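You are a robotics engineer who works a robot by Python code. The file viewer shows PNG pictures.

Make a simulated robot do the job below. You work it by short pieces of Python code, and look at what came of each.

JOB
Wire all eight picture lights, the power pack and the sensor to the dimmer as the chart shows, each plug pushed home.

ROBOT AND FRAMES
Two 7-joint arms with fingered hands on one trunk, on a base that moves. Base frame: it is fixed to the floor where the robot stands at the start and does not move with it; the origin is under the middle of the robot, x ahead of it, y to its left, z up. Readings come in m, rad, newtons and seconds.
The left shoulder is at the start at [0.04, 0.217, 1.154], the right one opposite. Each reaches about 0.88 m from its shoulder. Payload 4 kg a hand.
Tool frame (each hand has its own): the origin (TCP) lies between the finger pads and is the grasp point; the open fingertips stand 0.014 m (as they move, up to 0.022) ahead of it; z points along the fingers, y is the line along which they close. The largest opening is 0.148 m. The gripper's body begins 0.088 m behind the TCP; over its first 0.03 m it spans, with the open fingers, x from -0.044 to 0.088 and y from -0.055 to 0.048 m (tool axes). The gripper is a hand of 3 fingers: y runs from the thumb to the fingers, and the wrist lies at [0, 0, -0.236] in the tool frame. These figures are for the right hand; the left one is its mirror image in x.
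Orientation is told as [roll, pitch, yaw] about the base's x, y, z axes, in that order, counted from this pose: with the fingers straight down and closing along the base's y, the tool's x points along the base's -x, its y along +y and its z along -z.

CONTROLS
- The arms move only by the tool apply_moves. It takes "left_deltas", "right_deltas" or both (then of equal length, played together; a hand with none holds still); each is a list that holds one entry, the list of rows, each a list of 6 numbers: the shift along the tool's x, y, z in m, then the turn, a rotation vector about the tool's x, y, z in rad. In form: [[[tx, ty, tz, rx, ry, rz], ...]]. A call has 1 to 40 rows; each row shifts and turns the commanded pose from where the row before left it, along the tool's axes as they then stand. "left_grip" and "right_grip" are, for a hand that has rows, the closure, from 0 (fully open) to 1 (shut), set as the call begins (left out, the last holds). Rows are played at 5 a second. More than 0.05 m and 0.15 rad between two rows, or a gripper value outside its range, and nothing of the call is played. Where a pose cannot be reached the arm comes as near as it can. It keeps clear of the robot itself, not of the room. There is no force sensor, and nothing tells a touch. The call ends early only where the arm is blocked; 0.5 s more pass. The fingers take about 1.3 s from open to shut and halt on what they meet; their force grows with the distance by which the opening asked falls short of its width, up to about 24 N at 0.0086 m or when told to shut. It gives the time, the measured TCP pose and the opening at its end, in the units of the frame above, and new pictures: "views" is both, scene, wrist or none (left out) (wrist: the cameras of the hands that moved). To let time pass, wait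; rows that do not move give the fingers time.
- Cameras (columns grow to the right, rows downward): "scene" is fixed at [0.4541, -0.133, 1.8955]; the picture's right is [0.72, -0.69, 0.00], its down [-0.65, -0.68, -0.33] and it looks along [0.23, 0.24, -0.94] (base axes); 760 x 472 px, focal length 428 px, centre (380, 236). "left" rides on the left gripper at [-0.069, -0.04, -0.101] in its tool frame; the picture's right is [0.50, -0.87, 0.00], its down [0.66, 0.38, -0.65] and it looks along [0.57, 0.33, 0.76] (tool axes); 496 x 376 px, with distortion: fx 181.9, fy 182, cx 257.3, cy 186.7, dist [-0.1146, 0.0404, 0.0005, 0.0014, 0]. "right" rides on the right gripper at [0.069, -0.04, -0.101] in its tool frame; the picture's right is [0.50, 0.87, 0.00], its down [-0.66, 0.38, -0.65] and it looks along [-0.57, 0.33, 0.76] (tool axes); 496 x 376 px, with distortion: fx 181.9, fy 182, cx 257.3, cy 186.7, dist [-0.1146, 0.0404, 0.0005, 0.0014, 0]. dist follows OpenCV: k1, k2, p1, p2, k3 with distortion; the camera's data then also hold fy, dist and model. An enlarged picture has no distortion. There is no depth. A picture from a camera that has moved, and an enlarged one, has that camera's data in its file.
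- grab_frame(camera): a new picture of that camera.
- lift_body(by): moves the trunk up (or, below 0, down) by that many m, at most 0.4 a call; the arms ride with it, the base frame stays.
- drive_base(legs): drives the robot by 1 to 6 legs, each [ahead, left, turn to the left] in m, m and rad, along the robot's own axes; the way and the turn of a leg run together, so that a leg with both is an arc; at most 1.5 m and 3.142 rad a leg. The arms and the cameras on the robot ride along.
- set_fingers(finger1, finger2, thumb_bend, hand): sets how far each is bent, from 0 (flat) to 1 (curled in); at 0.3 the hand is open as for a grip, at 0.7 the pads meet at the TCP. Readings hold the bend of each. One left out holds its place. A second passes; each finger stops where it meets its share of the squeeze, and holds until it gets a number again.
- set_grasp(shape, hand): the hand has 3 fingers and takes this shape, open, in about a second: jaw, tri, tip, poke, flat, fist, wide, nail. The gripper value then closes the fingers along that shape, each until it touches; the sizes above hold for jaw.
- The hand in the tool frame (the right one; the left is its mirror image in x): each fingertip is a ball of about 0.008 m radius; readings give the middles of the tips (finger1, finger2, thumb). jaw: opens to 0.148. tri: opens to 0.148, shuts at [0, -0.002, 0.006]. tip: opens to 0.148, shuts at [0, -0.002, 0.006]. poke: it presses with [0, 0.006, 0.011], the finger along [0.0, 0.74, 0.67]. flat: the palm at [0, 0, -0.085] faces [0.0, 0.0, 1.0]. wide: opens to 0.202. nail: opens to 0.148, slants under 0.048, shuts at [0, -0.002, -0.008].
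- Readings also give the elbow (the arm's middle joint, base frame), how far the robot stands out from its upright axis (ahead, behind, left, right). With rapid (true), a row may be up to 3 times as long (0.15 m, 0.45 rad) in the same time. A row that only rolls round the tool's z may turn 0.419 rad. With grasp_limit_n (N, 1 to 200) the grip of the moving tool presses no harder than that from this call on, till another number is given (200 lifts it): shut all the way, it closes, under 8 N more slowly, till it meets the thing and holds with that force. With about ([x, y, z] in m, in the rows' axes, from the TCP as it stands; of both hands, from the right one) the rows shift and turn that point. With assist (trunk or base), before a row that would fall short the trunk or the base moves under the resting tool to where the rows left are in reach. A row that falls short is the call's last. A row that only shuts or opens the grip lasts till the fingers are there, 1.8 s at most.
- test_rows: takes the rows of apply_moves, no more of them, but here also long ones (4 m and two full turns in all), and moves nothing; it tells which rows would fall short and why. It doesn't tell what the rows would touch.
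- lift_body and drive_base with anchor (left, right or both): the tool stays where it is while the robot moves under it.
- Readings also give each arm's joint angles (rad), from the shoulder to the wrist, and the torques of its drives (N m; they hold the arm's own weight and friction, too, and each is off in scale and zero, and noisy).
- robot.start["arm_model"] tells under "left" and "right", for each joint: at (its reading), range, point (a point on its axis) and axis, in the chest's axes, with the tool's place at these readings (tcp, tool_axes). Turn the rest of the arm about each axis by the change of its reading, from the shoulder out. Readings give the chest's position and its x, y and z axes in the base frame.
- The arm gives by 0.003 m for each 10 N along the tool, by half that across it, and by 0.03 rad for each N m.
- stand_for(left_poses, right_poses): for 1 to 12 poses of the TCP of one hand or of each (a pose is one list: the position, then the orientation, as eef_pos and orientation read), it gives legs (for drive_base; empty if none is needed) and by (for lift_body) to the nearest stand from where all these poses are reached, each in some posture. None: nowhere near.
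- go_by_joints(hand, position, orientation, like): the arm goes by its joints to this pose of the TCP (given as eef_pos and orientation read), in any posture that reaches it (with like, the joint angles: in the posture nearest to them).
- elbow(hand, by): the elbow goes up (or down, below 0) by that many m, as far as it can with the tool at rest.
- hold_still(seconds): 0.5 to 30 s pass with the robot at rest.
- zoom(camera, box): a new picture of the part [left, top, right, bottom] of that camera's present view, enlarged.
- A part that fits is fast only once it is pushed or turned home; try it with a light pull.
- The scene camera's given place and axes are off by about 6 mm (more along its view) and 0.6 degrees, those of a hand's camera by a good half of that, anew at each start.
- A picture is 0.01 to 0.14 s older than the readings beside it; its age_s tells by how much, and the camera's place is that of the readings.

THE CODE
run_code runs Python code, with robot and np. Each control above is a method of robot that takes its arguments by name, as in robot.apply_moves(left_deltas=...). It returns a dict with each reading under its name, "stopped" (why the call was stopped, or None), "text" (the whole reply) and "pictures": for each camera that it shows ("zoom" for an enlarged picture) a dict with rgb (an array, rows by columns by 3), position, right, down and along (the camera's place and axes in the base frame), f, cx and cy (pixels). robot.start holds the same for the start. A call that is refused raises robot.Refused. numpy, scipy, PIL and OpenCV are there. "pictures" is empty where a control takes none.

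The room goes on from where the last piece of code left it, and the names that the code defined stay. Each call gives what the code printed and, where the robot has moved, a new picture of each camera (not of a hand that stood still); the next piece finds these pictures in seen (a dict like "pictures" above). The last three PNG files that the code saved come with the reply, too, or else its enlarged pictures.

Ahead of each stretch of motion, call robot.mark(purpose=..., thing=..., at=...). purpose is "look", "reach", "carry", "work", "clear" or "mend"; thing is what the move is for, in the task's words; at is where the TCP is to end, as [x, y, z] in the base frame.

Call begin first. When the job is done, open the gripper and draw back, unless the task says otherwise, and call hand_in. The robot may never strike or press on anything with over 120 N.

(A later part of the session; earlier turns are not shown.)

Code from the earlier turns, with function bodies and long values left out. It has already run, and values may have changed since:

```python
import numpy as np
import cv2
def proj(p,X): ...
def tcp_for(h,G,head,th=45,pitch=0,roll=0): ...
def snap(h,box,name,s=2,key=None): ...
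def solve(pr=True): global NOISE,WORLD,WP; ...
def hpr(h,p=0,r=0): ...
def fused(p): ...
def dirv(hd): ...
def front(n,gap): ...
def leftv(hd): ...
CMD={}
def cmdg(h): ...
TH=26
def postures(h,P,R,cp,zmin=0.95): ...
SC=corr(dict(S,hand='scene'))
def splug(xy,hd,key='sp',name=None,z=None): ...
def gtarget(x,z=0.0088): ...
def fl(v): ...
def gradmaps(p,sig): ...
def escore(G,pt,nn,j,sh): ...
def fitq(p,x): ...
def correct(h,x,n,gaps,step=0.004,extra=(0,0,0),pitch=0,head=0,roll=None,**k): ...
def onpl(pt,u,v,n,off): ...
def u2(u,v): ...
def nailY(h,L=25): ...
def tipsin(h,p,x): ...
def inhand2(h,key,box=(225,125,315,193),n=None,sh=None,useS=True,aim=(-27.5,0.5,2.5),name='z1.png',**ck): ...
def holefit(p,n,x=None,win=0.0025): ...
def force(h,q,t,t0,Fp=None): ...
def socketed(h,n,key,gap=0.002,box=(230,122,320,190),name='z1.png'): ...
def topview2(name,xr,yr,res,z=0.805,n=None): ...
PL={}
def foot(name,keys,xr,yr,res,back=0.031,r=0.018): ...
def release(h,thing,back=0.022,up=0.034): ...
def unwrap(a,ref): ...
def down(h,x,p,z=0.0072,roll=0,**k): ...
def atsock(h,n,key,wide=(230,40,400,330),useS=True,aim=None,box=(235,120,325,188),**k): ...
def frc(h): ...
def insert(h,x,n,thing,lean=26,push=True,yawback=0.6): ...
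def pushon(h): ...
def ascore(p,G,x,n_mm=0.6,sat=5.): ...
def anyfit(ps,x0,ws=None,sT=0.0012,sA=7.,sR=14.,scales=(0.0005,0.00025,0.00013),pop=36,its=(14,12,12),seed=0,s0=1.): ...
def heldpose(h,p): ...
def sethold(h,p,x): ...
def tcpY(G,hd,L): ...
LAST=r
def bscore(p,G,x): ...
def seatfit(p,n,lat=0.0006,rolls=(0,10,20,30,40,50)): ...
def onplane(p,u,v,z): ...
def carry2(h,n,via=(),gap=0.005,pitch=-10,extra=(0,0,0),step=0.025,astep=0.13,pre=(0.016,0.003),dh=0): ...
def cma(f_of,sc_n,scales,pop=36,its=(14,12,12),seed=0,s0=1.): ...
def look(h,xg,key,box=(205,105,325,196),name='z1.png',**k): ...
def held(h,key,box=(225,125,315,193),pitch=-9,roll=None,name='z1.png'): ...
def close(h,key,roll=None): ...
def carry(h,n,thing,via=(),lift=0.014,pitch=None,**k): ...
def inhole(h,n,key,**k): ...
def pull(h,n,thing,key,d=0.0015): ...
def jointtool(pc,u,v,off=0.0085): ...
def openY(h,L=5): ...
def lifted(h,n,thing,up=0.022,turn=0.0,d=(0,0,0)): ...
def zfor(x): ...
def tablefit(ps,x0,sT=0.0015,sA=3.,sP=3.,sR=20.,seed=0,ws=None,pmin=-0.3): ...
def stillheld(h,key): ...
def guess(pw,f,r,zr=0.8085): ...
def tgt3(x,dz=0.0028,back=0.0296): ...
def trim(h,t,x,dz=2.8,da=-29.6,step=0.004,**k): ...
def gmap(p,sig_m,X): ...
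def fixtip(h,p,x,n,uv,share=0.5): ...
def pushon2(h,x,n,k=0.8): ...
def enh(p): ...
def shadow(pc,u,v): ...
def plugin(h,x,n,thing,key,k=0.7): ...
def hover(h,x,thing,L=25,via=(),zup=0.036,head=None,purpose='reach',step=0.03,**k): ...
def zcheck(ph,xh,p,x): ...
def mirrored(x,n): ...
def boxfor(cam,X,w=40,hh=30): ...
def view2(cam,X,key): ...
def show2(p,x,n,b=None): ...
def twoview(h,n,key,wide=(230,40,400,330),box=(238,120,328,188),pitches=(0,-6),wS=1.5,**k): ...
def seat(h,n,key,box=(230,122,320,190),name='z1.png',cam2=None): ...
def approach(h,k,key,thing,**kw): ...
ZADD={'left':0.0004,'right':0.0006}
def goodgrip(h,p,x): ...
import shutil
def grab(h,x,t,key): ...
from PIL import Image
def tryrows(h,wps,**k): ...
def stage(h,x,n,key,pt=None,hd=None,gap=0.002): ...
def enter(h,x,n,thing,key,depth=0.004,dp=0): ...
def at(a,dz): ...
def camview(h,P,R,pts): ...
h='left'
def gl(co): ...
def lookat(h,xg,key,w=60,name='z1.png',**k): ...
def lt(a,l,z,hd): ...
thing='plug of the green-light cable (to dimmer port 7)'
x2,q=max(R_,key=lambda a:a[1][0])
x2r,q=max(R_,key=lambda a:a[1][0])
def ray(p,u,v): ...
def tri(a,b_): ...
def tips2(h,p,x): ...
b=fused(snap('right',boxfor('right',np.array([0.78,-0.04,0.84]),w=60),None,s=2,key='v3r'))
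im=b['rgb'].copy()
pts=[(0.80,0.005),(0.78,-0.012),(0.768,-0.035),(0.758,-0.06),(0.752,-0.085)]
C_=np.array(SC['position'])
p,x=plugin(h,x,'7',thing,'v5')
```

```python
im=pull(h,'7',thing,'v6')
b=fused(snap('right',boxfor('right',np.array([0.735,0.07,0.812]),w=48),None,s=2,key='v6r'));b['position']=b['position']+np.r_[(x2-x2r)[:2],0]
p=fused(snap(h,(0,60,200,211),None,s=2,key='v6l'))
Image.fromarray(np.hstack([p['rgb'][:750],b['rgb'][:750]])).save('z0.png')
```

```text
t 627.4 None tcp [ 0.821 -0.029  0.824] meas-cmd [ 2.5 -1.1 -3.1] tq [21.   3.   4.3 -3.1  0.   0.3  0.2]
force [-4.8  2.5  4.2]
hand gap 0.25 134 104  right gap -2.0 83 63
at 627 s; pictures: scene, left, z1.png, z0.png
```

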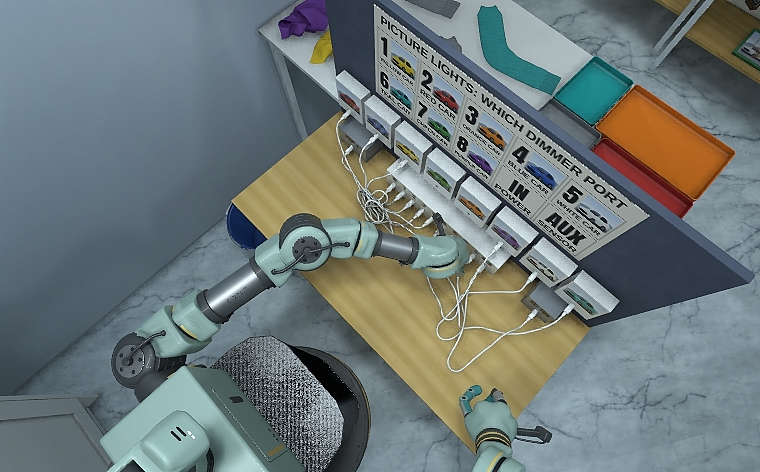

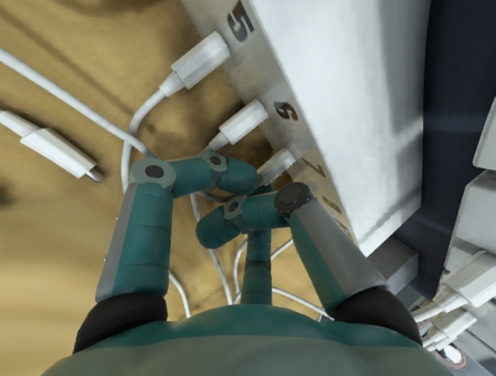

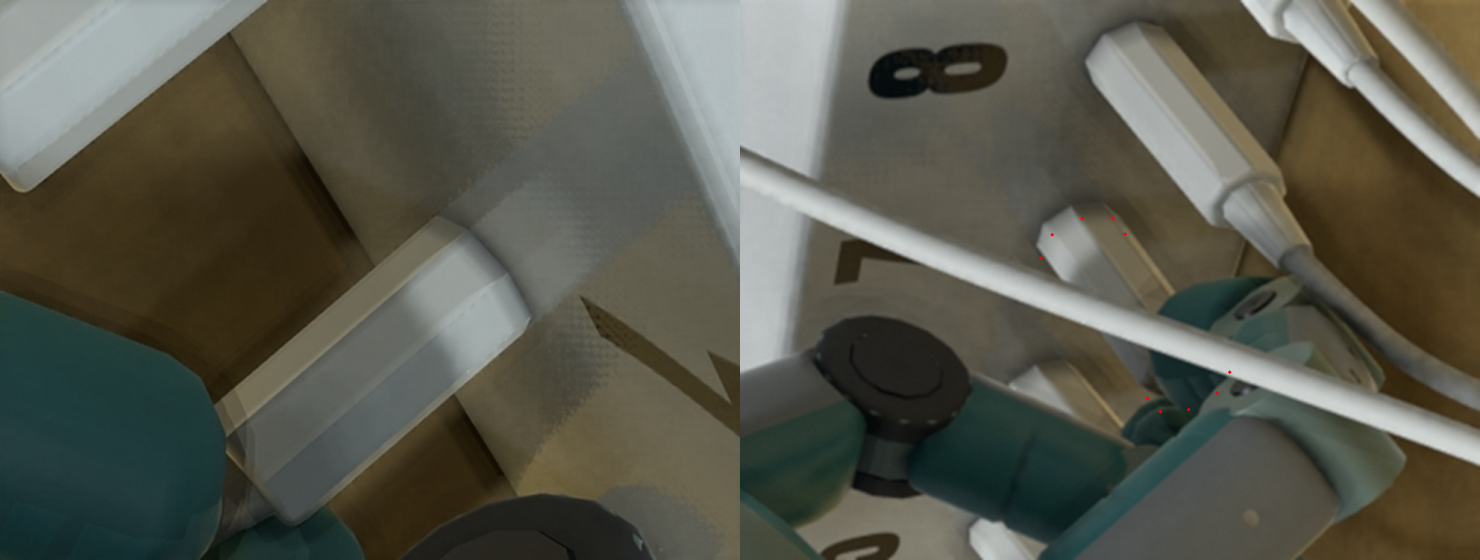

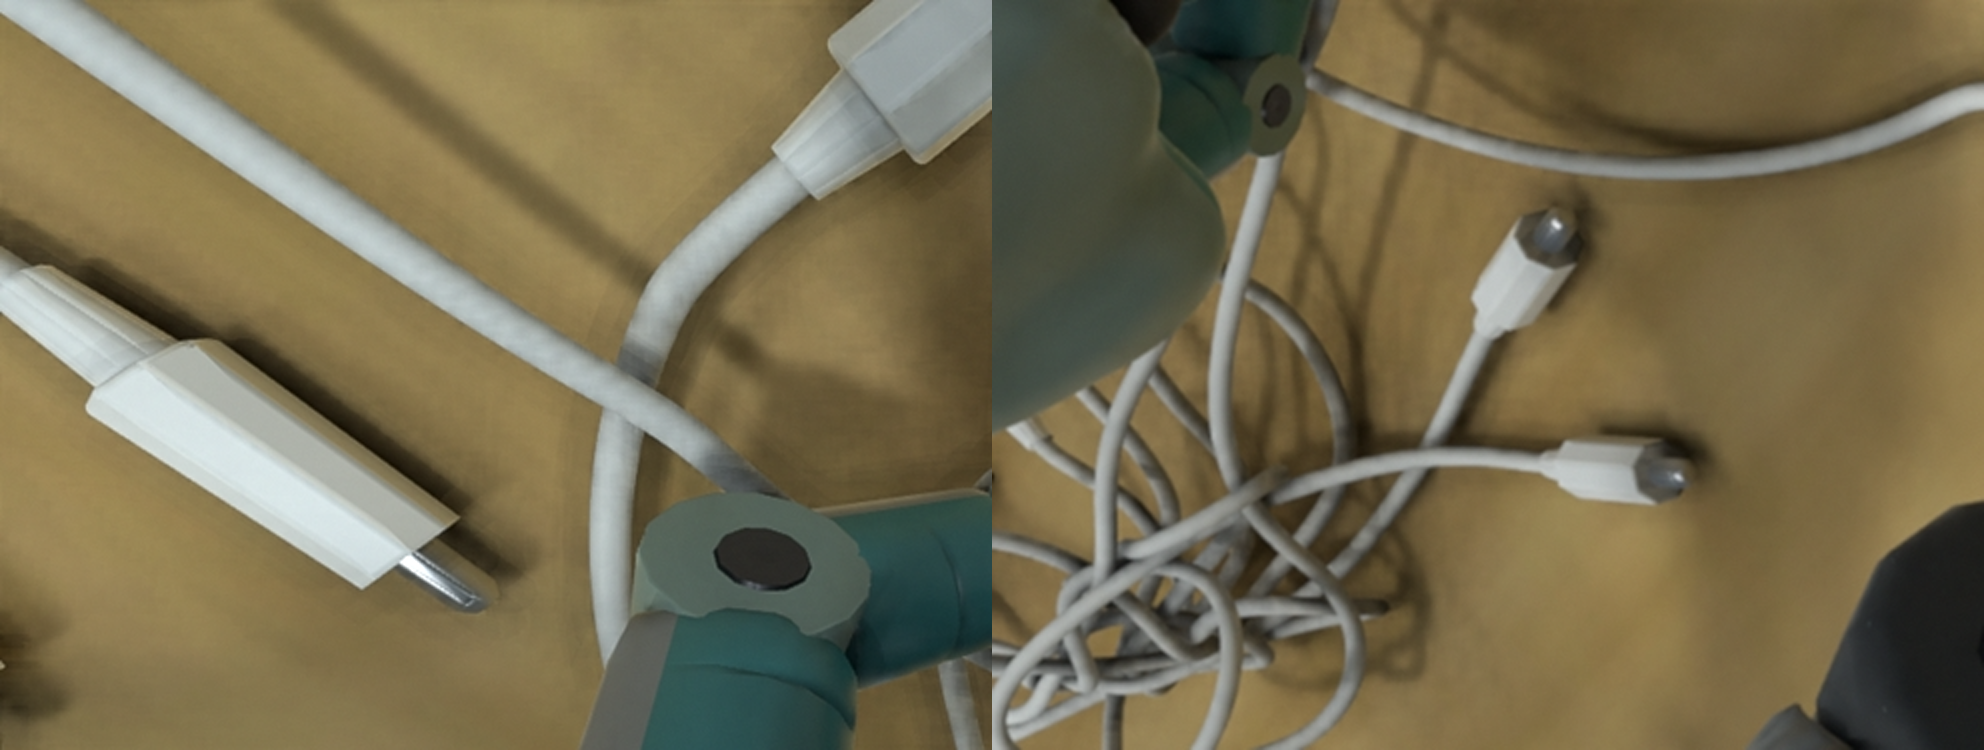

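```python
best=max([tablefit([b],PL['F2'].copy(),seed=s_,sT=0.004) for s_ in range(3)],key=lambda a:a[1][0]);print(best)
best1=max([tablefit([p],PL['E1'].copy(),seed=s_,sT=0.003) for s_ in range(2)],key=lambda a:a[1][0]);print(best1)
if best[1][0]>90:PL['F2']=best[0].copy()
release(h,thing)
thing='plug of the port-7 cable (to the green car light)'
r=hover(h,PL['F2'],thing,L=23,via=[(np.array([0.75,0.01,0.885]),-35,0,0,0.03),(np.array([0.715,0.07,0.872]),-90,0,0,0.03)],zup=0.04)
p,x=look(h,PL['F2'],'w1a',name='z0.png',sT=0.003);tipsin(h,p,x)
im=seat(None,'7','w1s',name='z2.png')
J_=x[:3]-0.0434*dirv(x[3])+0.030*leftv(x[3]);xe=best1[0];print('left joint',J_,'in E1 frame',((J_-xe[:3])@hpr(xe[3])*1e3).round(1))
```

```text
(array([   0.703,    0.052,    0.807, -120.02 ,   -0.3  ,  -16.84 ]), [116])
(array([  0.746,   0.036,   0.807, -91.51 ,  -0.3  ,   6.002]), [458])
bend [0.69, 0.65, 1.0] r [0.013 0.018 0.028] z [ 0.002  0.005 -0.039] pair dist 0.0477
t 633.5 left stop None G [0.72  0.08  0.846] hpr [-120.3    0.2   -0.1] meas-cmd mm [ 0.4 -1.4 -3.6] [-0.23  0.2  -0.06] q [ 1.74  0.3  -1.96  1.03 -1.32  1.58 -1.99] tq [20.5  1.   5.2 -2.3  0.3  0.1  0.2]
bend [0.71, 0.72, 1.0] r [0.015 0.014 0.029] z [-0.008 -0.009 -0.04 ] pair dist 0.0407
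elbow [0.5242, 0.2999, 1.107]
hand plug [0.703, 0.0562, 0.8074, -120.0718, -0.3, -15.5331] [[207], [207]] vs guess [ 0.1  4.2  0.  -0.1  0.   0. ]
tips in plug frame [[-28.2, 16.5, 37.7], [-28.5, -9.4, 38.2]]
scene gap 0.0 144 119
left joint [0.751 0.079 0.807] in E1 frame [-43.1   4.   -0. ]
at 635 s; pictures: scene, left, z0.png, z2.png
```

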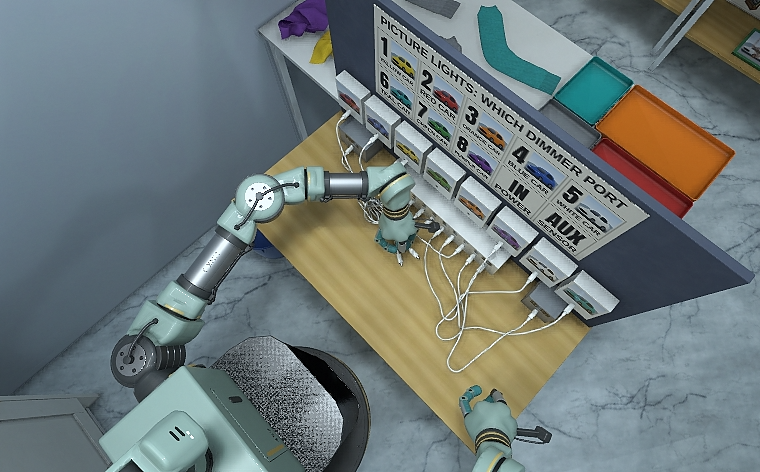

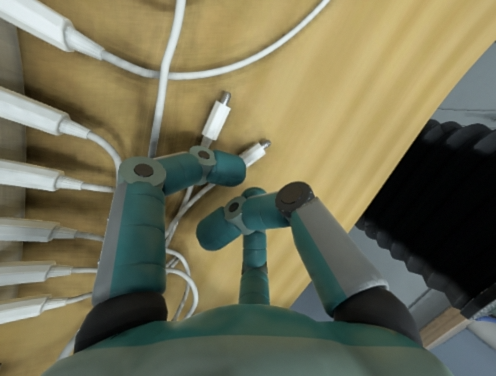

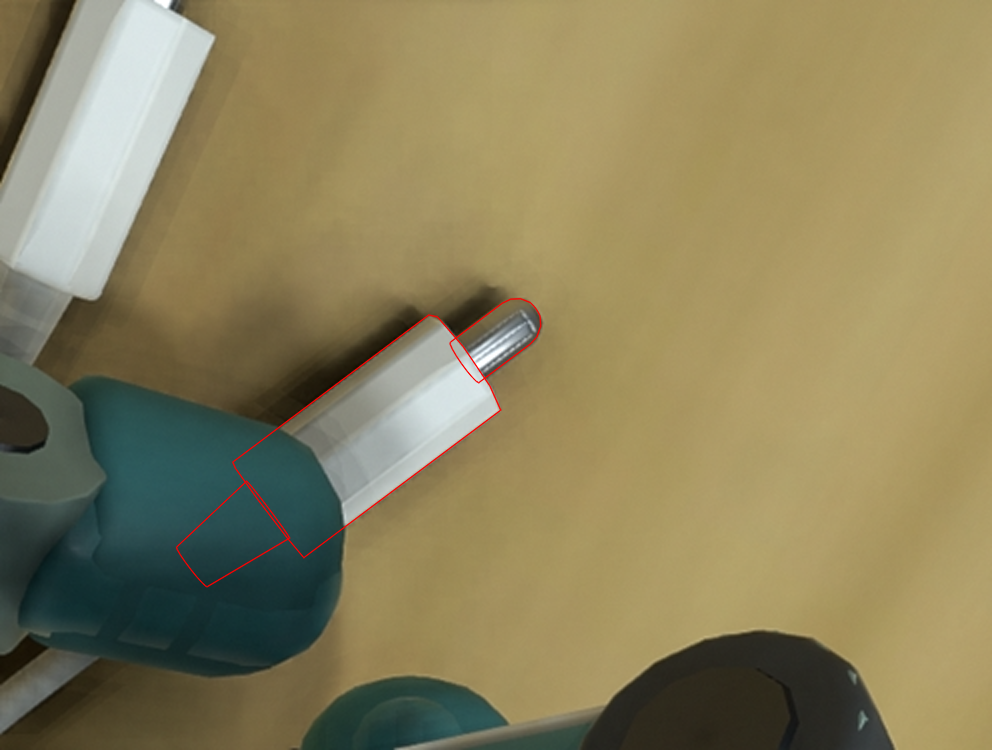

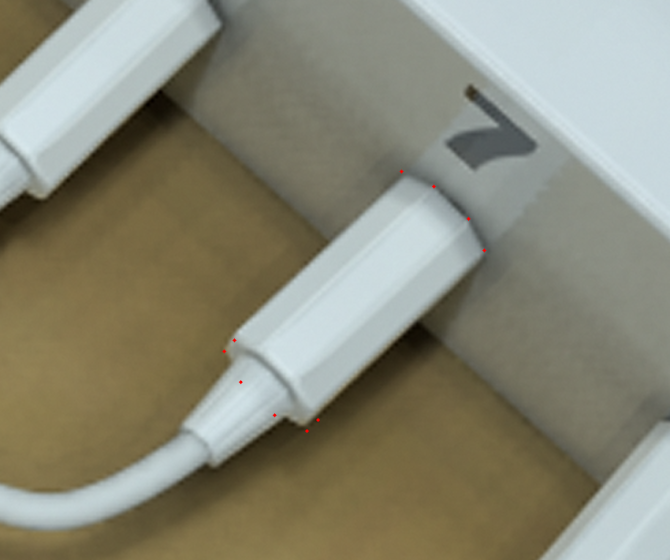

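```python
PL['E1']=xe.copy();nailY(h,21)
r=down(h,x,p,z=zfor(x)+ZADD[h]+0.0012,roll=4);p,x=look(h,x,'w1b',box=(215,115,325,198));t=tipsin(h,p,x);t2=tips2(h,p,x)
```

```text
t 636.4 left stop None G [0.718 0.081 0.811] hpr [-120.1    0.     4. ] meas-cmd mm [ 0.3 -1.5 -2.9] [-0.01  0.25 -0.05] q [ 1.7   0.36 -1.94  1.16 -1.36  1.41 -1.88] tq [18.8  1.3  5.4 -1.6  0.2 -0.1  0.2]
force [ 0.2 -1.  -2.5] [[-0.0135, 0.0068, -0.008], [0.0124, 0.0069, -0.0085]]
hand plug [0.7032, 0.0556, 0.8074, -120.1346, -0.3, -20.3627] [[241], [241]] vs guess [ 0.2 -0.6  0.  -0.1  0.  -0. ]
tips in plug frame [[-29.2, 13.7, 3.9], [-29.4, -12.2, 2.5]]
table fit [[-30.0, 13.2, 3.9], [-29.9, -12.5, 2.1]] free fit [[-30.0, 13.5, 4.2], [-30.0, -12.3, 2.4]] [241] [-120.1   -0.1]
at 636 s; pictures: scene, left, z1.png
```

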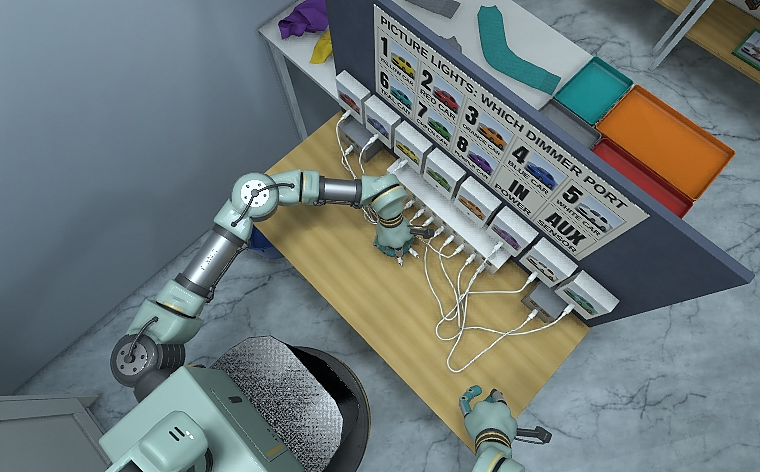

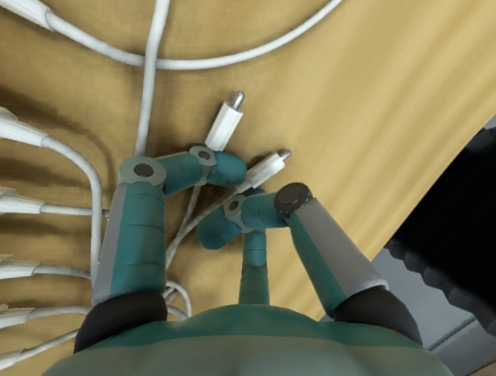

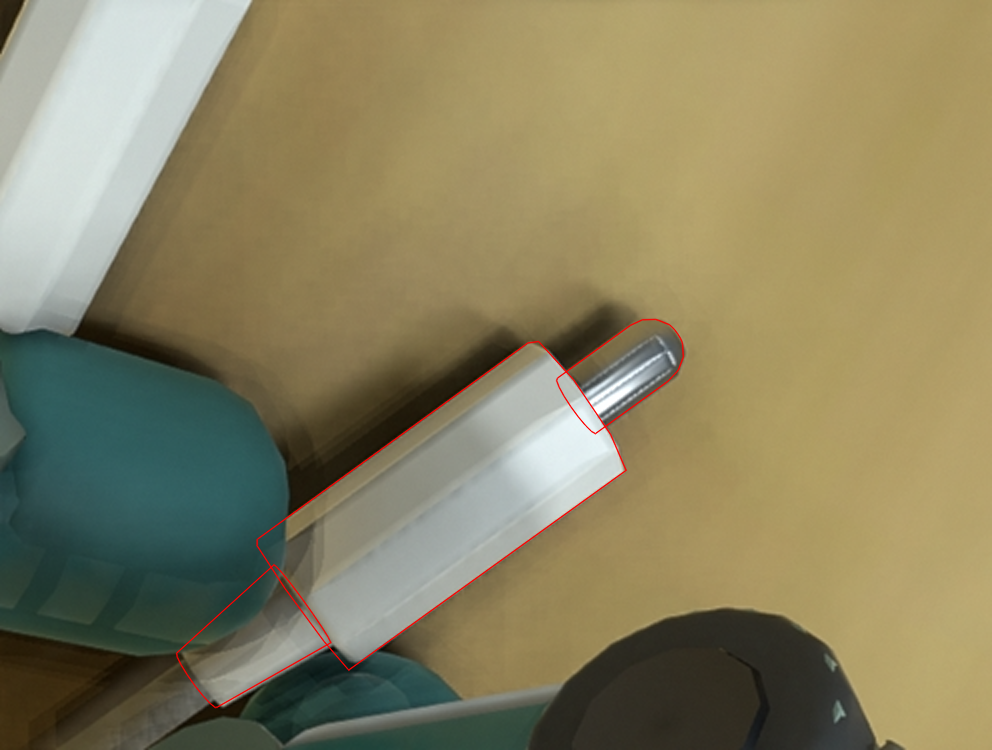

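```python
p,x=close(h,'w2',roll=x[5]);shutil.move('z1.png','z0.png');ok=goodgrip(h,p,x);print(x,cmdg(h))
if ok:
    e_=cmdg(h)[1]
    r=carry(h,'green',thing,via=[((0.722,0.042,0.865),-88),((0.785,0.06,0.908),-45)],gap=0.006,pitch=min(e_[1]-1,0),pre=(0.014,0.004),step=0.018,dh=2,extra=(0,0,0.0015))
    frc(h)
    p,x=twoview(h,'green','w3',pitches=(0,-6))
```

```text
bend [0.74, 0.75, 1.0] r [0.009 0.009 0.028] z [-0.009 -0.011 -0.041] pair dist 0.0419
[[-0.0088, 0.0015, -0.009], [0.009, 0.002, -0.0112]] tip distance 17.9
score [[251], [252]] slide -0.0 in hand: yaw,pitch [ 1.2 -8.1] tips [[-31.6, 9.7, 4.0], [-32.9, -8.2, 4.8]]
good grip True
[   0.699    0.05     0.814 -119.369   -8.111  -22.42 ] (array([0.698, 0.051, 0.817]), array([-119.417,   -8.344,    4.098]))
t 642.8 left stop None G [0.866 0.111 0.919] hpr [ 2.4 -9.4  0.4] meas-cmd mm [-0.1 -2.1 -1.4] [-0.28 -0.07  0.38] q [ 1.96  0.18 -2.19  1.04 -1.58  1.23  0.45] tq [20.5  1.1  4.7 -4.2 -0.3 -0.4  0.1]
[[-0.0088, 0.0015, -0.009], [0.0082, 0.0009, -0.0108]] tip distance 17.1 elbow [0.5126, 0.2583, 1.1793]
force [3.5 2.  0.8]
locate [-0.4  2.2 -1.3] hole [ 0.1 -0.3  0.2] 630 right hole [-1.1  0.8  0.8] 630
 mono [166] -5.9 slide -5.6 both [175, 160] 414 mid [-31.3   0.8   3.6] tip-socket [-7.6 -0.9  4.3] F-socket [-16.5  -0.8   1.5] head,pitch -0.1 -17.6
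 mono [185] -17.9 slide 0.0 both [179, 160] 418 mid [-31.3   0.8   3.7] tip-socket [-7.6 -0.8  4.3] F-socket [-16.5  -0.8   1.5] head,pitch -0.1 -17.7
in hand: yaw,pitch [ -0.5 -16.4] tips [[-31.6, 9.3, 2.9], [-31.0, -7.7, 4.6]]
tip-socket [-7.6 -0.8  4.3] F-socket [-16.5  -0.8   1.5] head,pitch -0.1 -17.7
at 643 s; pictures: scene, left, z0.png, z1.png
```

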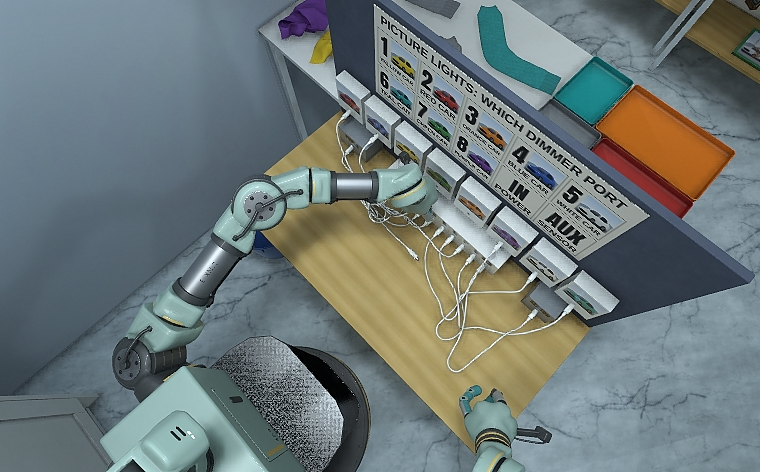

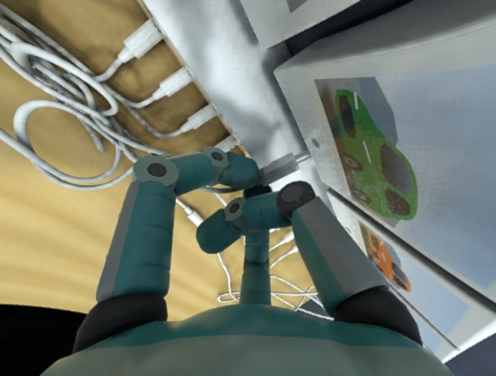

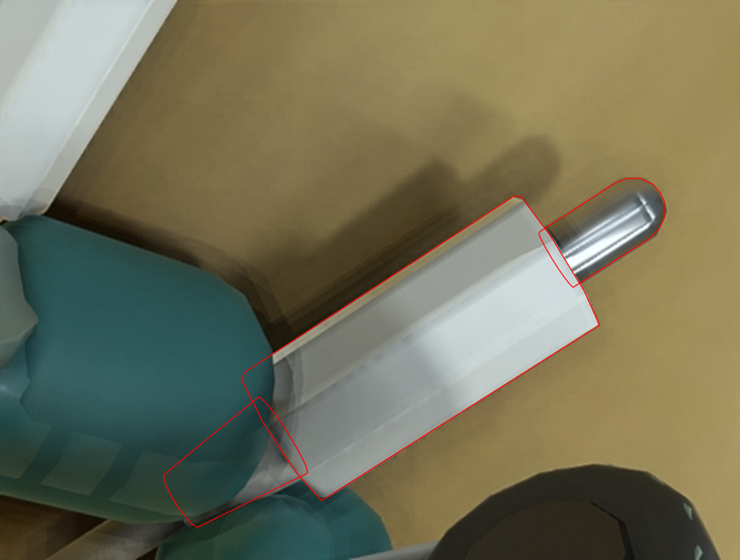

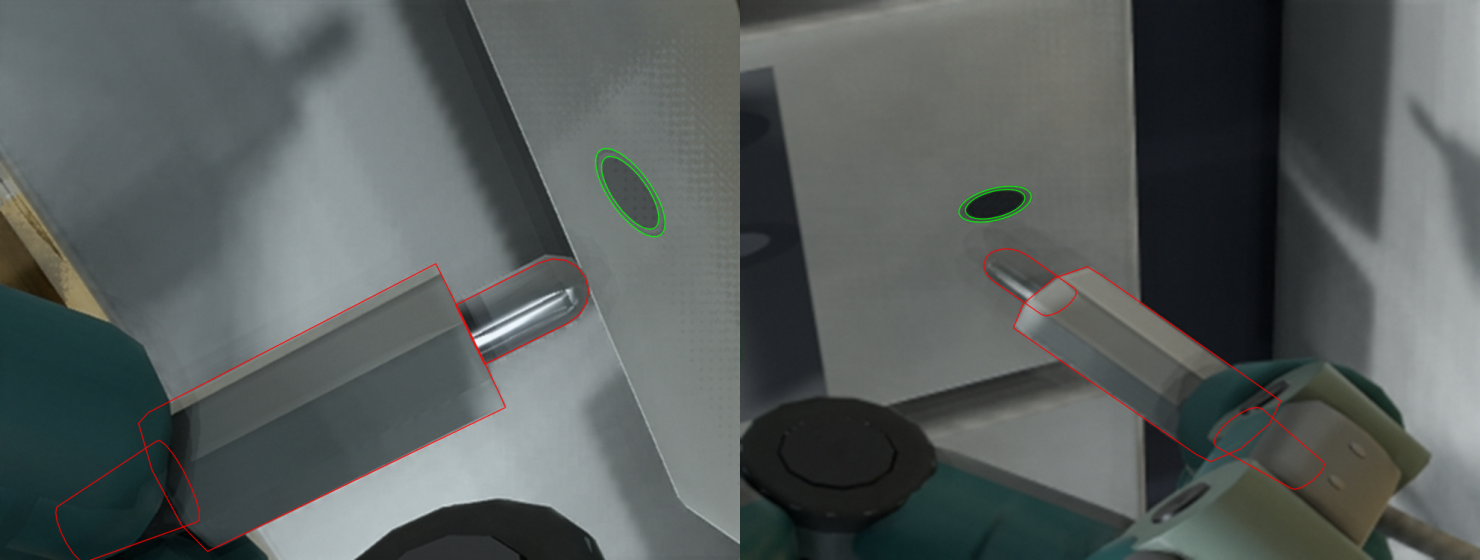

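```python
robot.mark(purpose='work',thing=thing,at=fl(CMD[h][0]+[0.008,0,-0.003]))
e_=cmdg(h)[1];p,x=stage(h,x,'green','w4',pt=e_[1]+3,hd=e_[0]+1.5,gap=0.002)
```

```text
t 643.9 left stop None G [0.871 0.112 0.918] hpr [  2.5 -14.9   0.3] meas-cmd mm [ 0.5 -1.9 -2.6] [ 0.05 -0.19  0.28] q [ 1.92  0.14 -2.19  0.9  -1.53  1.32  0.35] tq [20.7  1.2  4.  -4.3 -0.2 -0.3  0.2]
locate [0. 0. 0.] hole [-0.1  1.1 -0.8] 546 right hole [0.1 0.1 0.1] 520
 mono [169] -7.5 slide -5.6 both [157, 140] 365 mid [-31.3   0.4   3.2] tip-socket [-1.2  0.5 -1.2] F-socket [-10.3   0.4  -3.3] head,pitch 0.7 -13.2
 mono [151] -15.4 slide -0.4 both [135, 128] 318 mid [-34.4   0.5   3.2] tip-socket [ 1.8  0.5 -0.5] F-socket [-7.3  0.4 -2.6] head,pitch 0.8 -13.3
in hand: yaw,pitch [ -1.7 -14.8] tips [[-31.8, 8.9, 2.4], [-30.9, -8.1, 4.0]]
tip-socket [-1.2  0.5 -1.2] F-socket [-10.3   0.4  -3.3] head,pitch 0.7 -13.2
at 644 s; pictures: scene, left, z1.png
```

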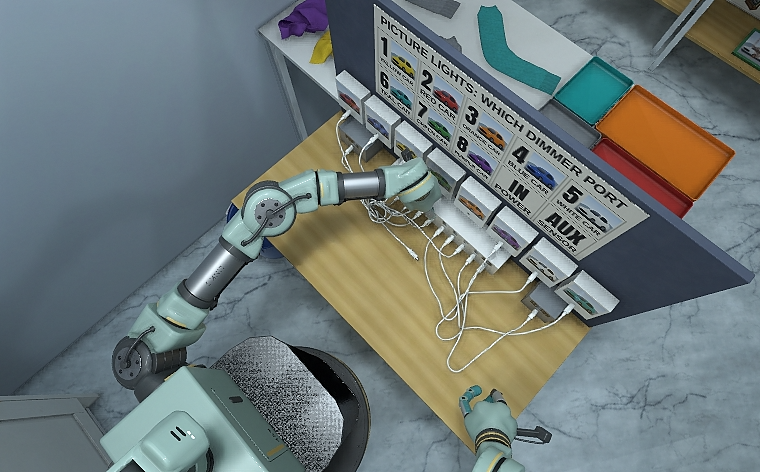

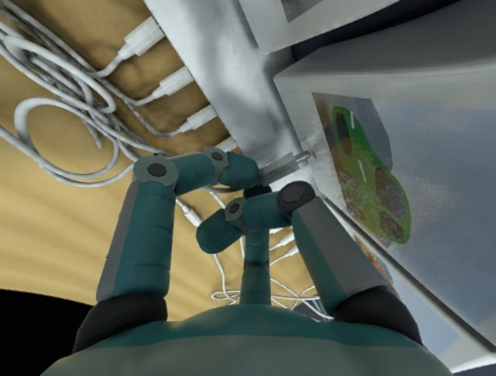

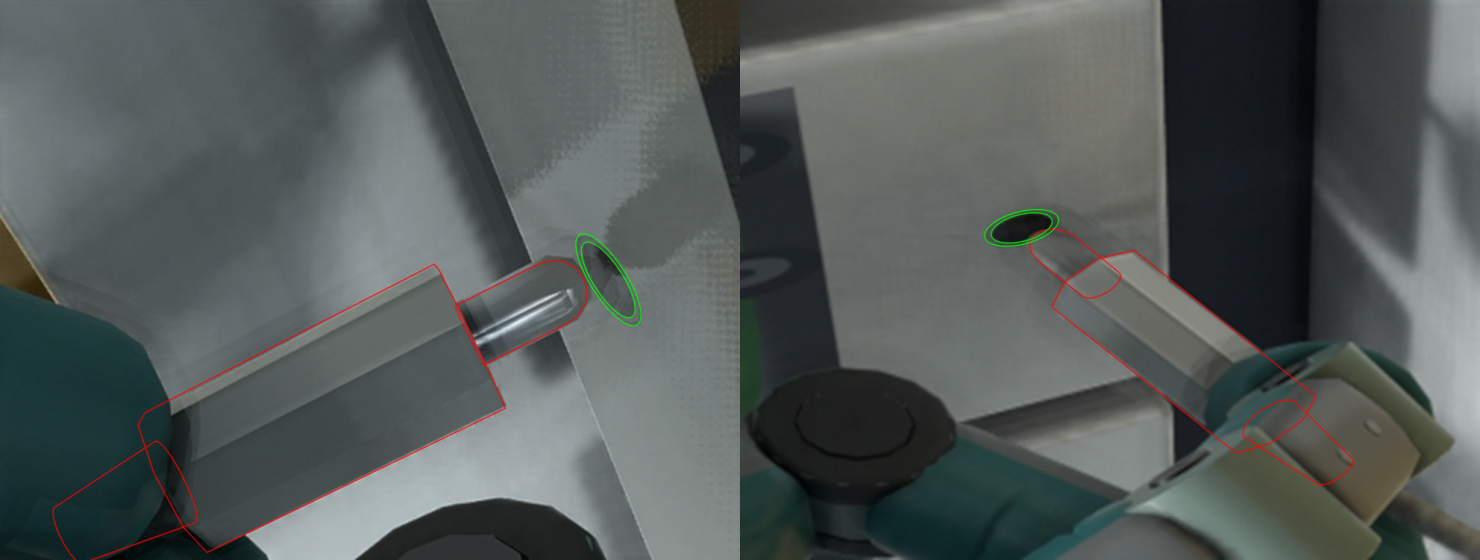

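```python
p,x=plugin(h,x,'green',thing,'w5')
```

```text
lean now 19.5 hand heading 2.3
t 645.8 None tcp [0.85  0.111 0.915] meas-cmd [ 0.2 -2.2 -4. ] tq [23.   2.   5.2 -4.8 -0.8 -1.   0.2]
[[-0.0106, 0.0022, -0.0077], [0.0084, 0.0044, -0.0106]]
force [ 2.6 -0.5  2.8]
locate [0. 0. 0.] hole [-0.6  1.1 -0.8] 428 right hole [0. 0. 0.] 271
 mono [191] 0.4 slide -6.0 both [136, 162] 375 mid [-32.8   0.3   2.7] tip-socket [ 2.8 -0.1  0.1] F-socket [-6.5 -0.1 -0.6] head,pitch -0.1 -3.9
in hand: yaw,pitch [-0.9  0.7] tips [[-31.4, 9.8, 1.8], [-34.2, -9.2, 3.6]]
tip-socket [ 2.8 -0.1  0.1] F-socket [-6.5 -0.1 -0.6] head,pitch -0.1 -3.9
on the axis by a slide of -0.0 tip [ 2.8 -0.1  0.1]
tail error [ 0.  -0.1  2.6]
t 647.4 None tcp [0.861 0.11  0.921] meas-cmd [-6.  -2.9 -4.3] tq [24.5  2.1  5.2 -8.2 -2.1 -3.6  0.1]
[[-0.0109, 0.0073, -0.0074], [0.0068, 0.0095, -0.0097]]
force [17.  -2.1  2.4]
hand gap -1.0 119 90  right gap -2.0 79 55
at 647 s; pictures: scene, left, z0.png, z1.png
```

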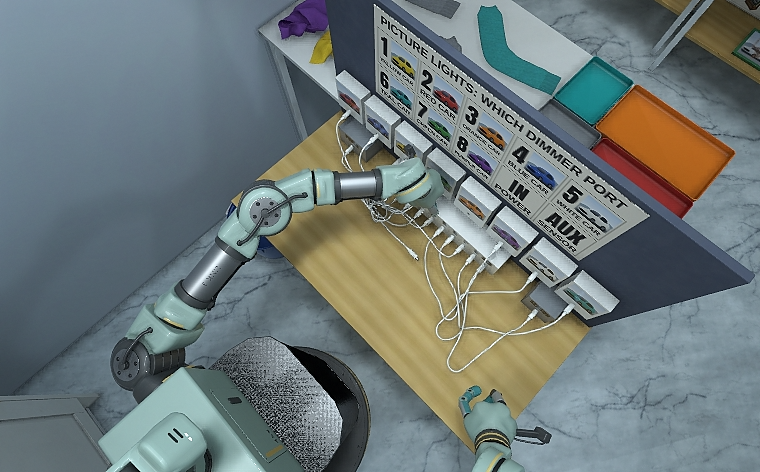

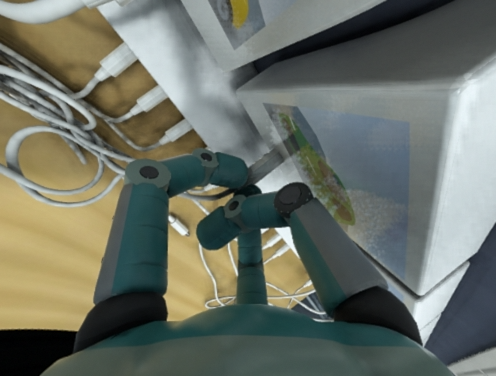

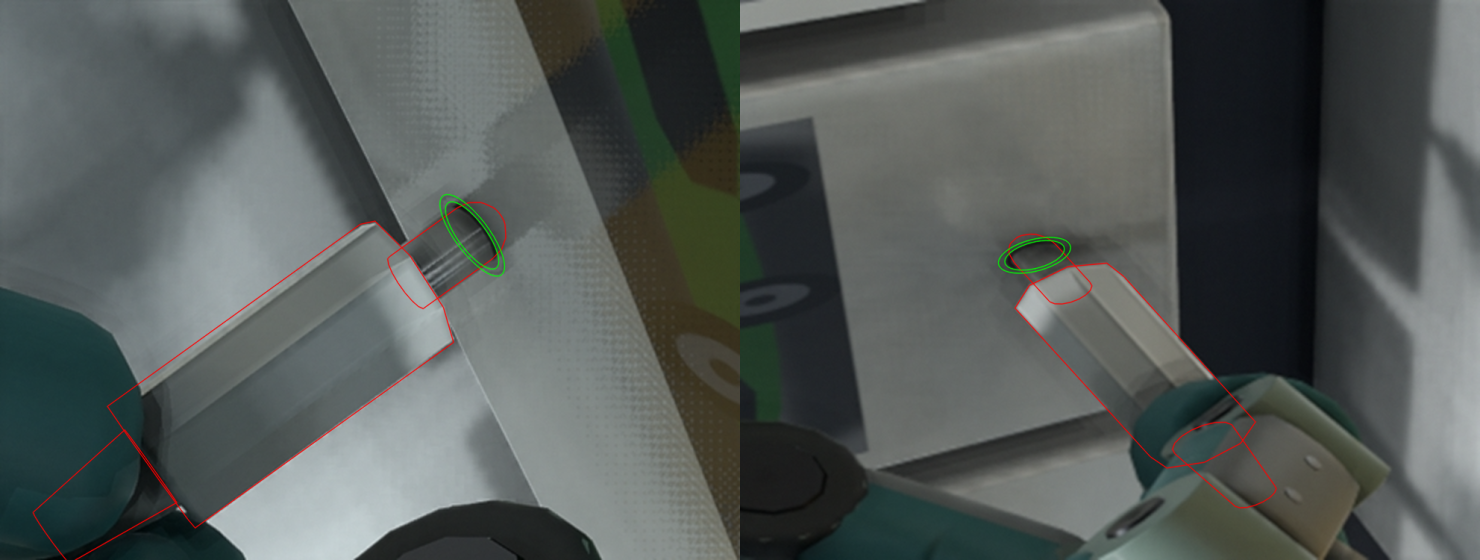

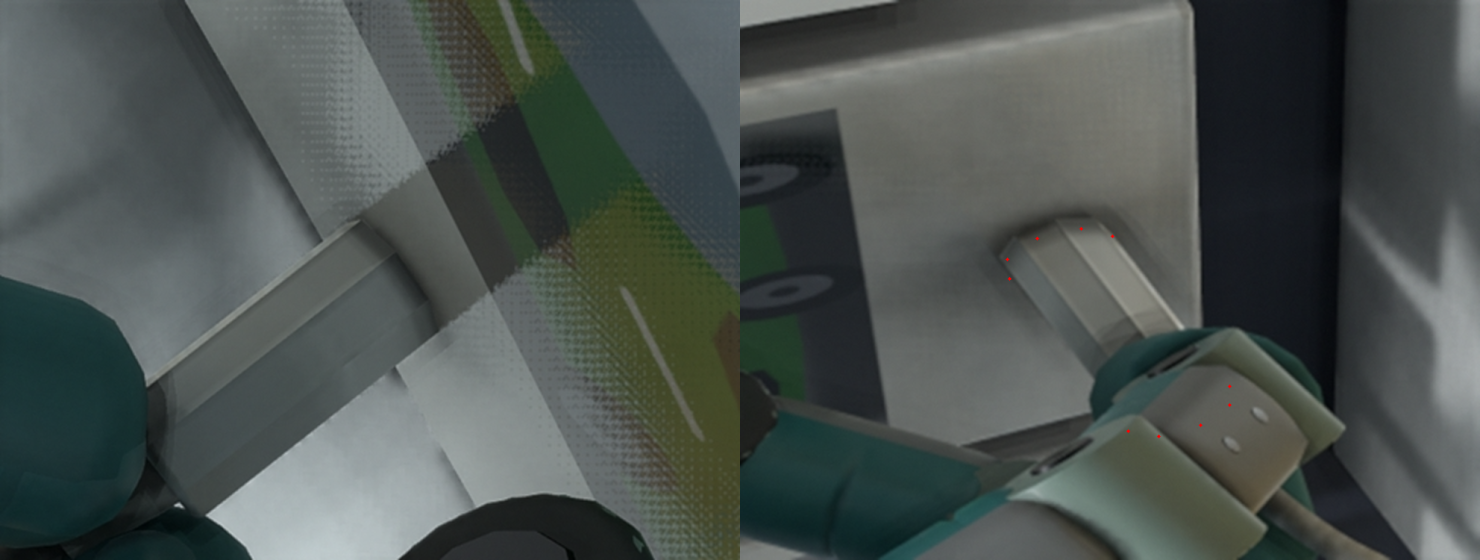

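```python
im=pull(h,'green',thing,'w6')
PL['E1'],im=splug((0.743,0.037),-100,key='sE1')
foot('top.png',['E1'],(0.66,0.88),(-0.08,0.24),0.0003,back=0.030,r=0.015)
b=fused(snap('right',boxfor('right',np.array([0.775,0.08,0.845]),w=55),None,s=2,key='w6r'));b['position']=b['position']+np.array([-1.1,0.8,0.8])*1e-3;Image.fromarray(b['rgb']).save('z0.png')
```

```text
t 648.6 None tcp [0.853 0.113 0.918] meas-cmd [ 1.6 -0.7 -2.7] tq [21.7  0.3  5.5 -3.4  0.2  0.1  0.1]
force [-4.2 -1.3  2.6]
hand gap 0.0 124 97  right gap -1.5 127 83
scene plug [0.7411, 0.0376, 0.8074, -94.121, 0.0, 5.834] (0.24, [138])
at 649 s; pictures: scene, left, z1.png, top.png, z0.png
```

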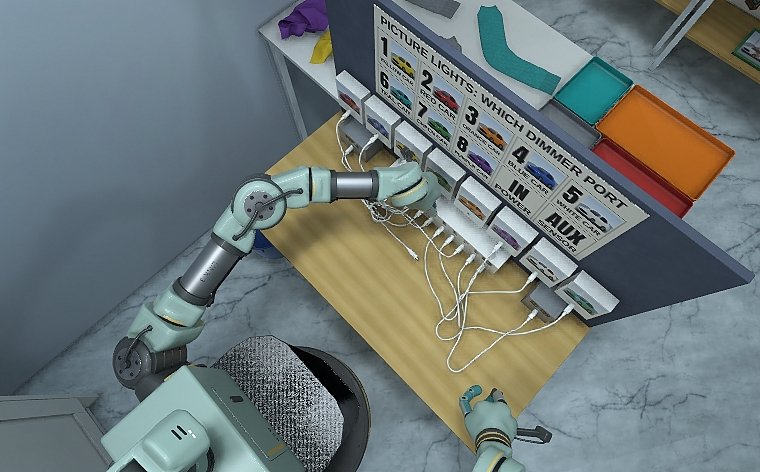

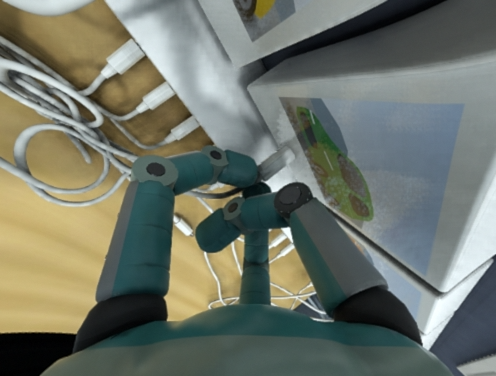

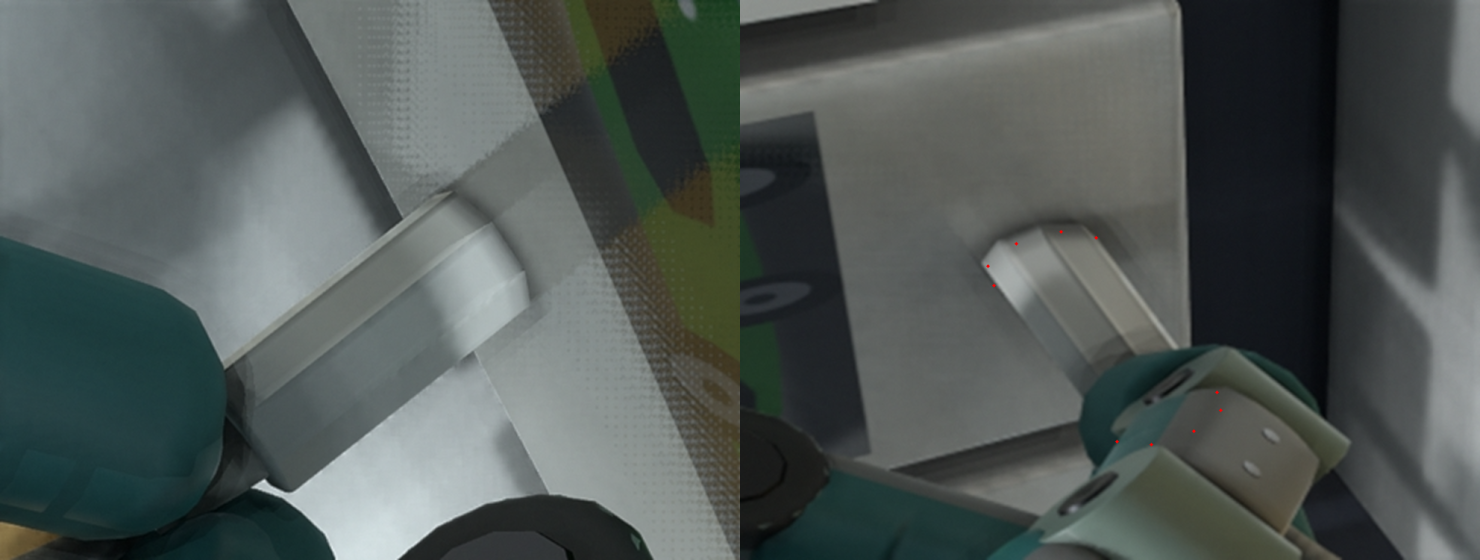

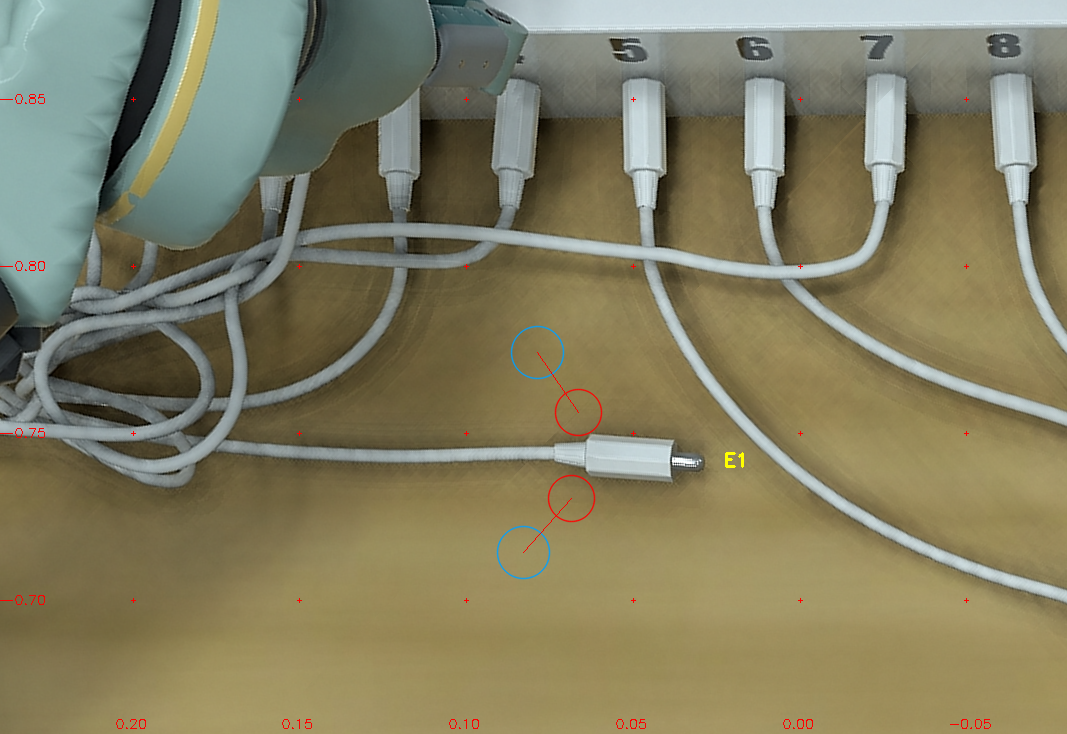

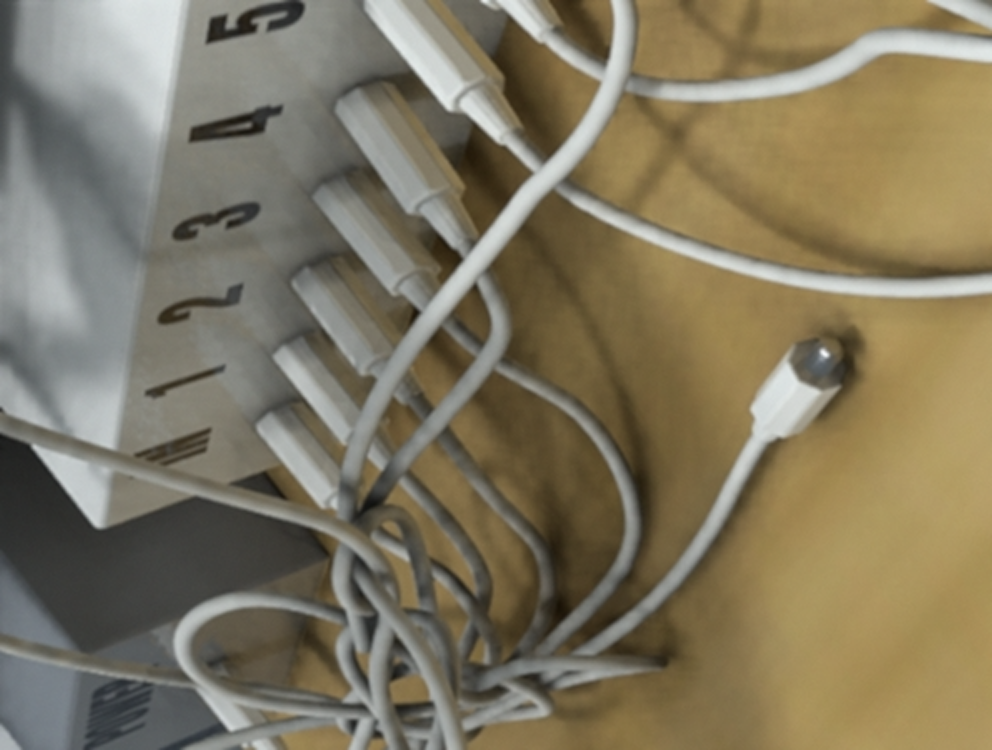

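```python
nailY(h,21);G0,e0=cmdg(h);xj=PL['E1'];Gj=gtarget(xj,0.0083)
Fo=front('orange',0.0)
w=[(G0+[-0.022,0,0.034],*e0,0.05),(np.array([0.755,0.09,0.955]),-45,0,0,0.05),(np.array([0.74,0.068,0.90]),-88,0,0,0.05),(Gj,xj[3],0,0,0.05),(np.array([0.745,0.02,0.87]),-65,0,0,0.05),(np.array([0.79,0.012,0.915]),-25,0,0,0.05),(Fo+[-0.035,0,0],0,0,0,0.05),(Fo+[-0.012,0,0],0,-5,0,0.05)]
print(tryrows(h,w,astep=0.14));print(Fo)
cp=np.array(LAST['chest position'])
for L_ in(18,22,26):
    nailY(h,L_);print(L_,postures(h,*tcp_for(h,WORLD['orange']+[-0.033+0.007,0,0.008],0,TH),cp))
nailY(h,21)
```

```text
every row is in reach
left fingertips at the last pose, as now bent (base frame): [[0.868, 0.018, 0.92], [0.865, 0.0, 0.922], [0.829, 0.008, 0.937]]
[0.873 0.009 0.921]
18 {}
22 {}
26 {1: (0.32, array([ 1.7, -0.1, -1.6,  0.6, -2.2,  1.5,  0.2])), -1: (0.16, array([ 1.8, -0.1, -2.1,  0.6,  1.5, -1.3, -2.8]))}
at 649 s; pictures: scene
```

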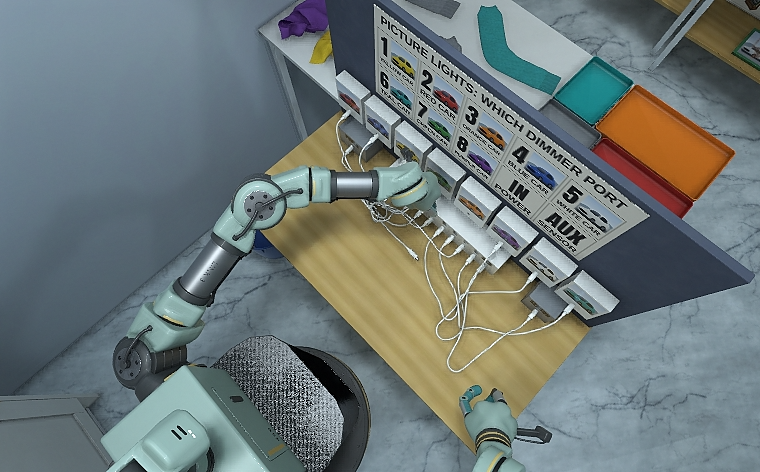

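```python
release(h,thing)
thing='plug of the port-3 cable (to the orange car light)'
r=hover(h,PL['E1'],thing,L=21,via=[(np.array([0.75,0.085,0.955]),-45,0,0,0.025),(np.array([0.737,0.066,0.905]),-88,0,0,0.025)],zup=0.04,step=0.02)
p,x=look(h,PL['E1'],'x1a',name='z0.png',sT=0.003);tipsin(h,p,x)
b=fused(snap('right',boxfor('right',np.array([0.79,0.08,0.87]),w=60),None,s=2,key='x1r'));Image.fromarray(b['rgb']).save('z1.png')
```

```text
bend [0.64, 0.64, 1.0] r [0.02  0.018 0.028] z [ 0.006  0.006 -0.04 ] pair dist 0.0525
t 655.3 left stop None G [0.745 0.07  0.846] hpr [-94.    0.5   0.2] meas-cmd mm [ 1.2 -0.8 -3.3] [0.17 0.49 0.23] q [ 1.76  0.32 -1.95  1.11 -1.34  1.36 -1.4 ] tq [20.5  0.6  5.8 -2.3  0.3 -0.   0.1]
bend [0.71, 0.71, 0.98] r [0.015 0.015 0.027] z [-0.008 -0.008 -0.035] pair dist 0.0352
elbow [0.5217, 0.3041, 1.1091]
hand plug [0.7417, 0.0375, 0.8074, -95.0649, -0.3, 8.9976] [[233], [233]] vs guess [ 0.6 -0.1  0.  -0.9 -0.3  0. ]
tips in plug frame [[-33.8, 13.8, 37.7], [-32.6, -11.8, 38.1]]
at 656 s; pictures: scene, left, z0.png, z1.png
```

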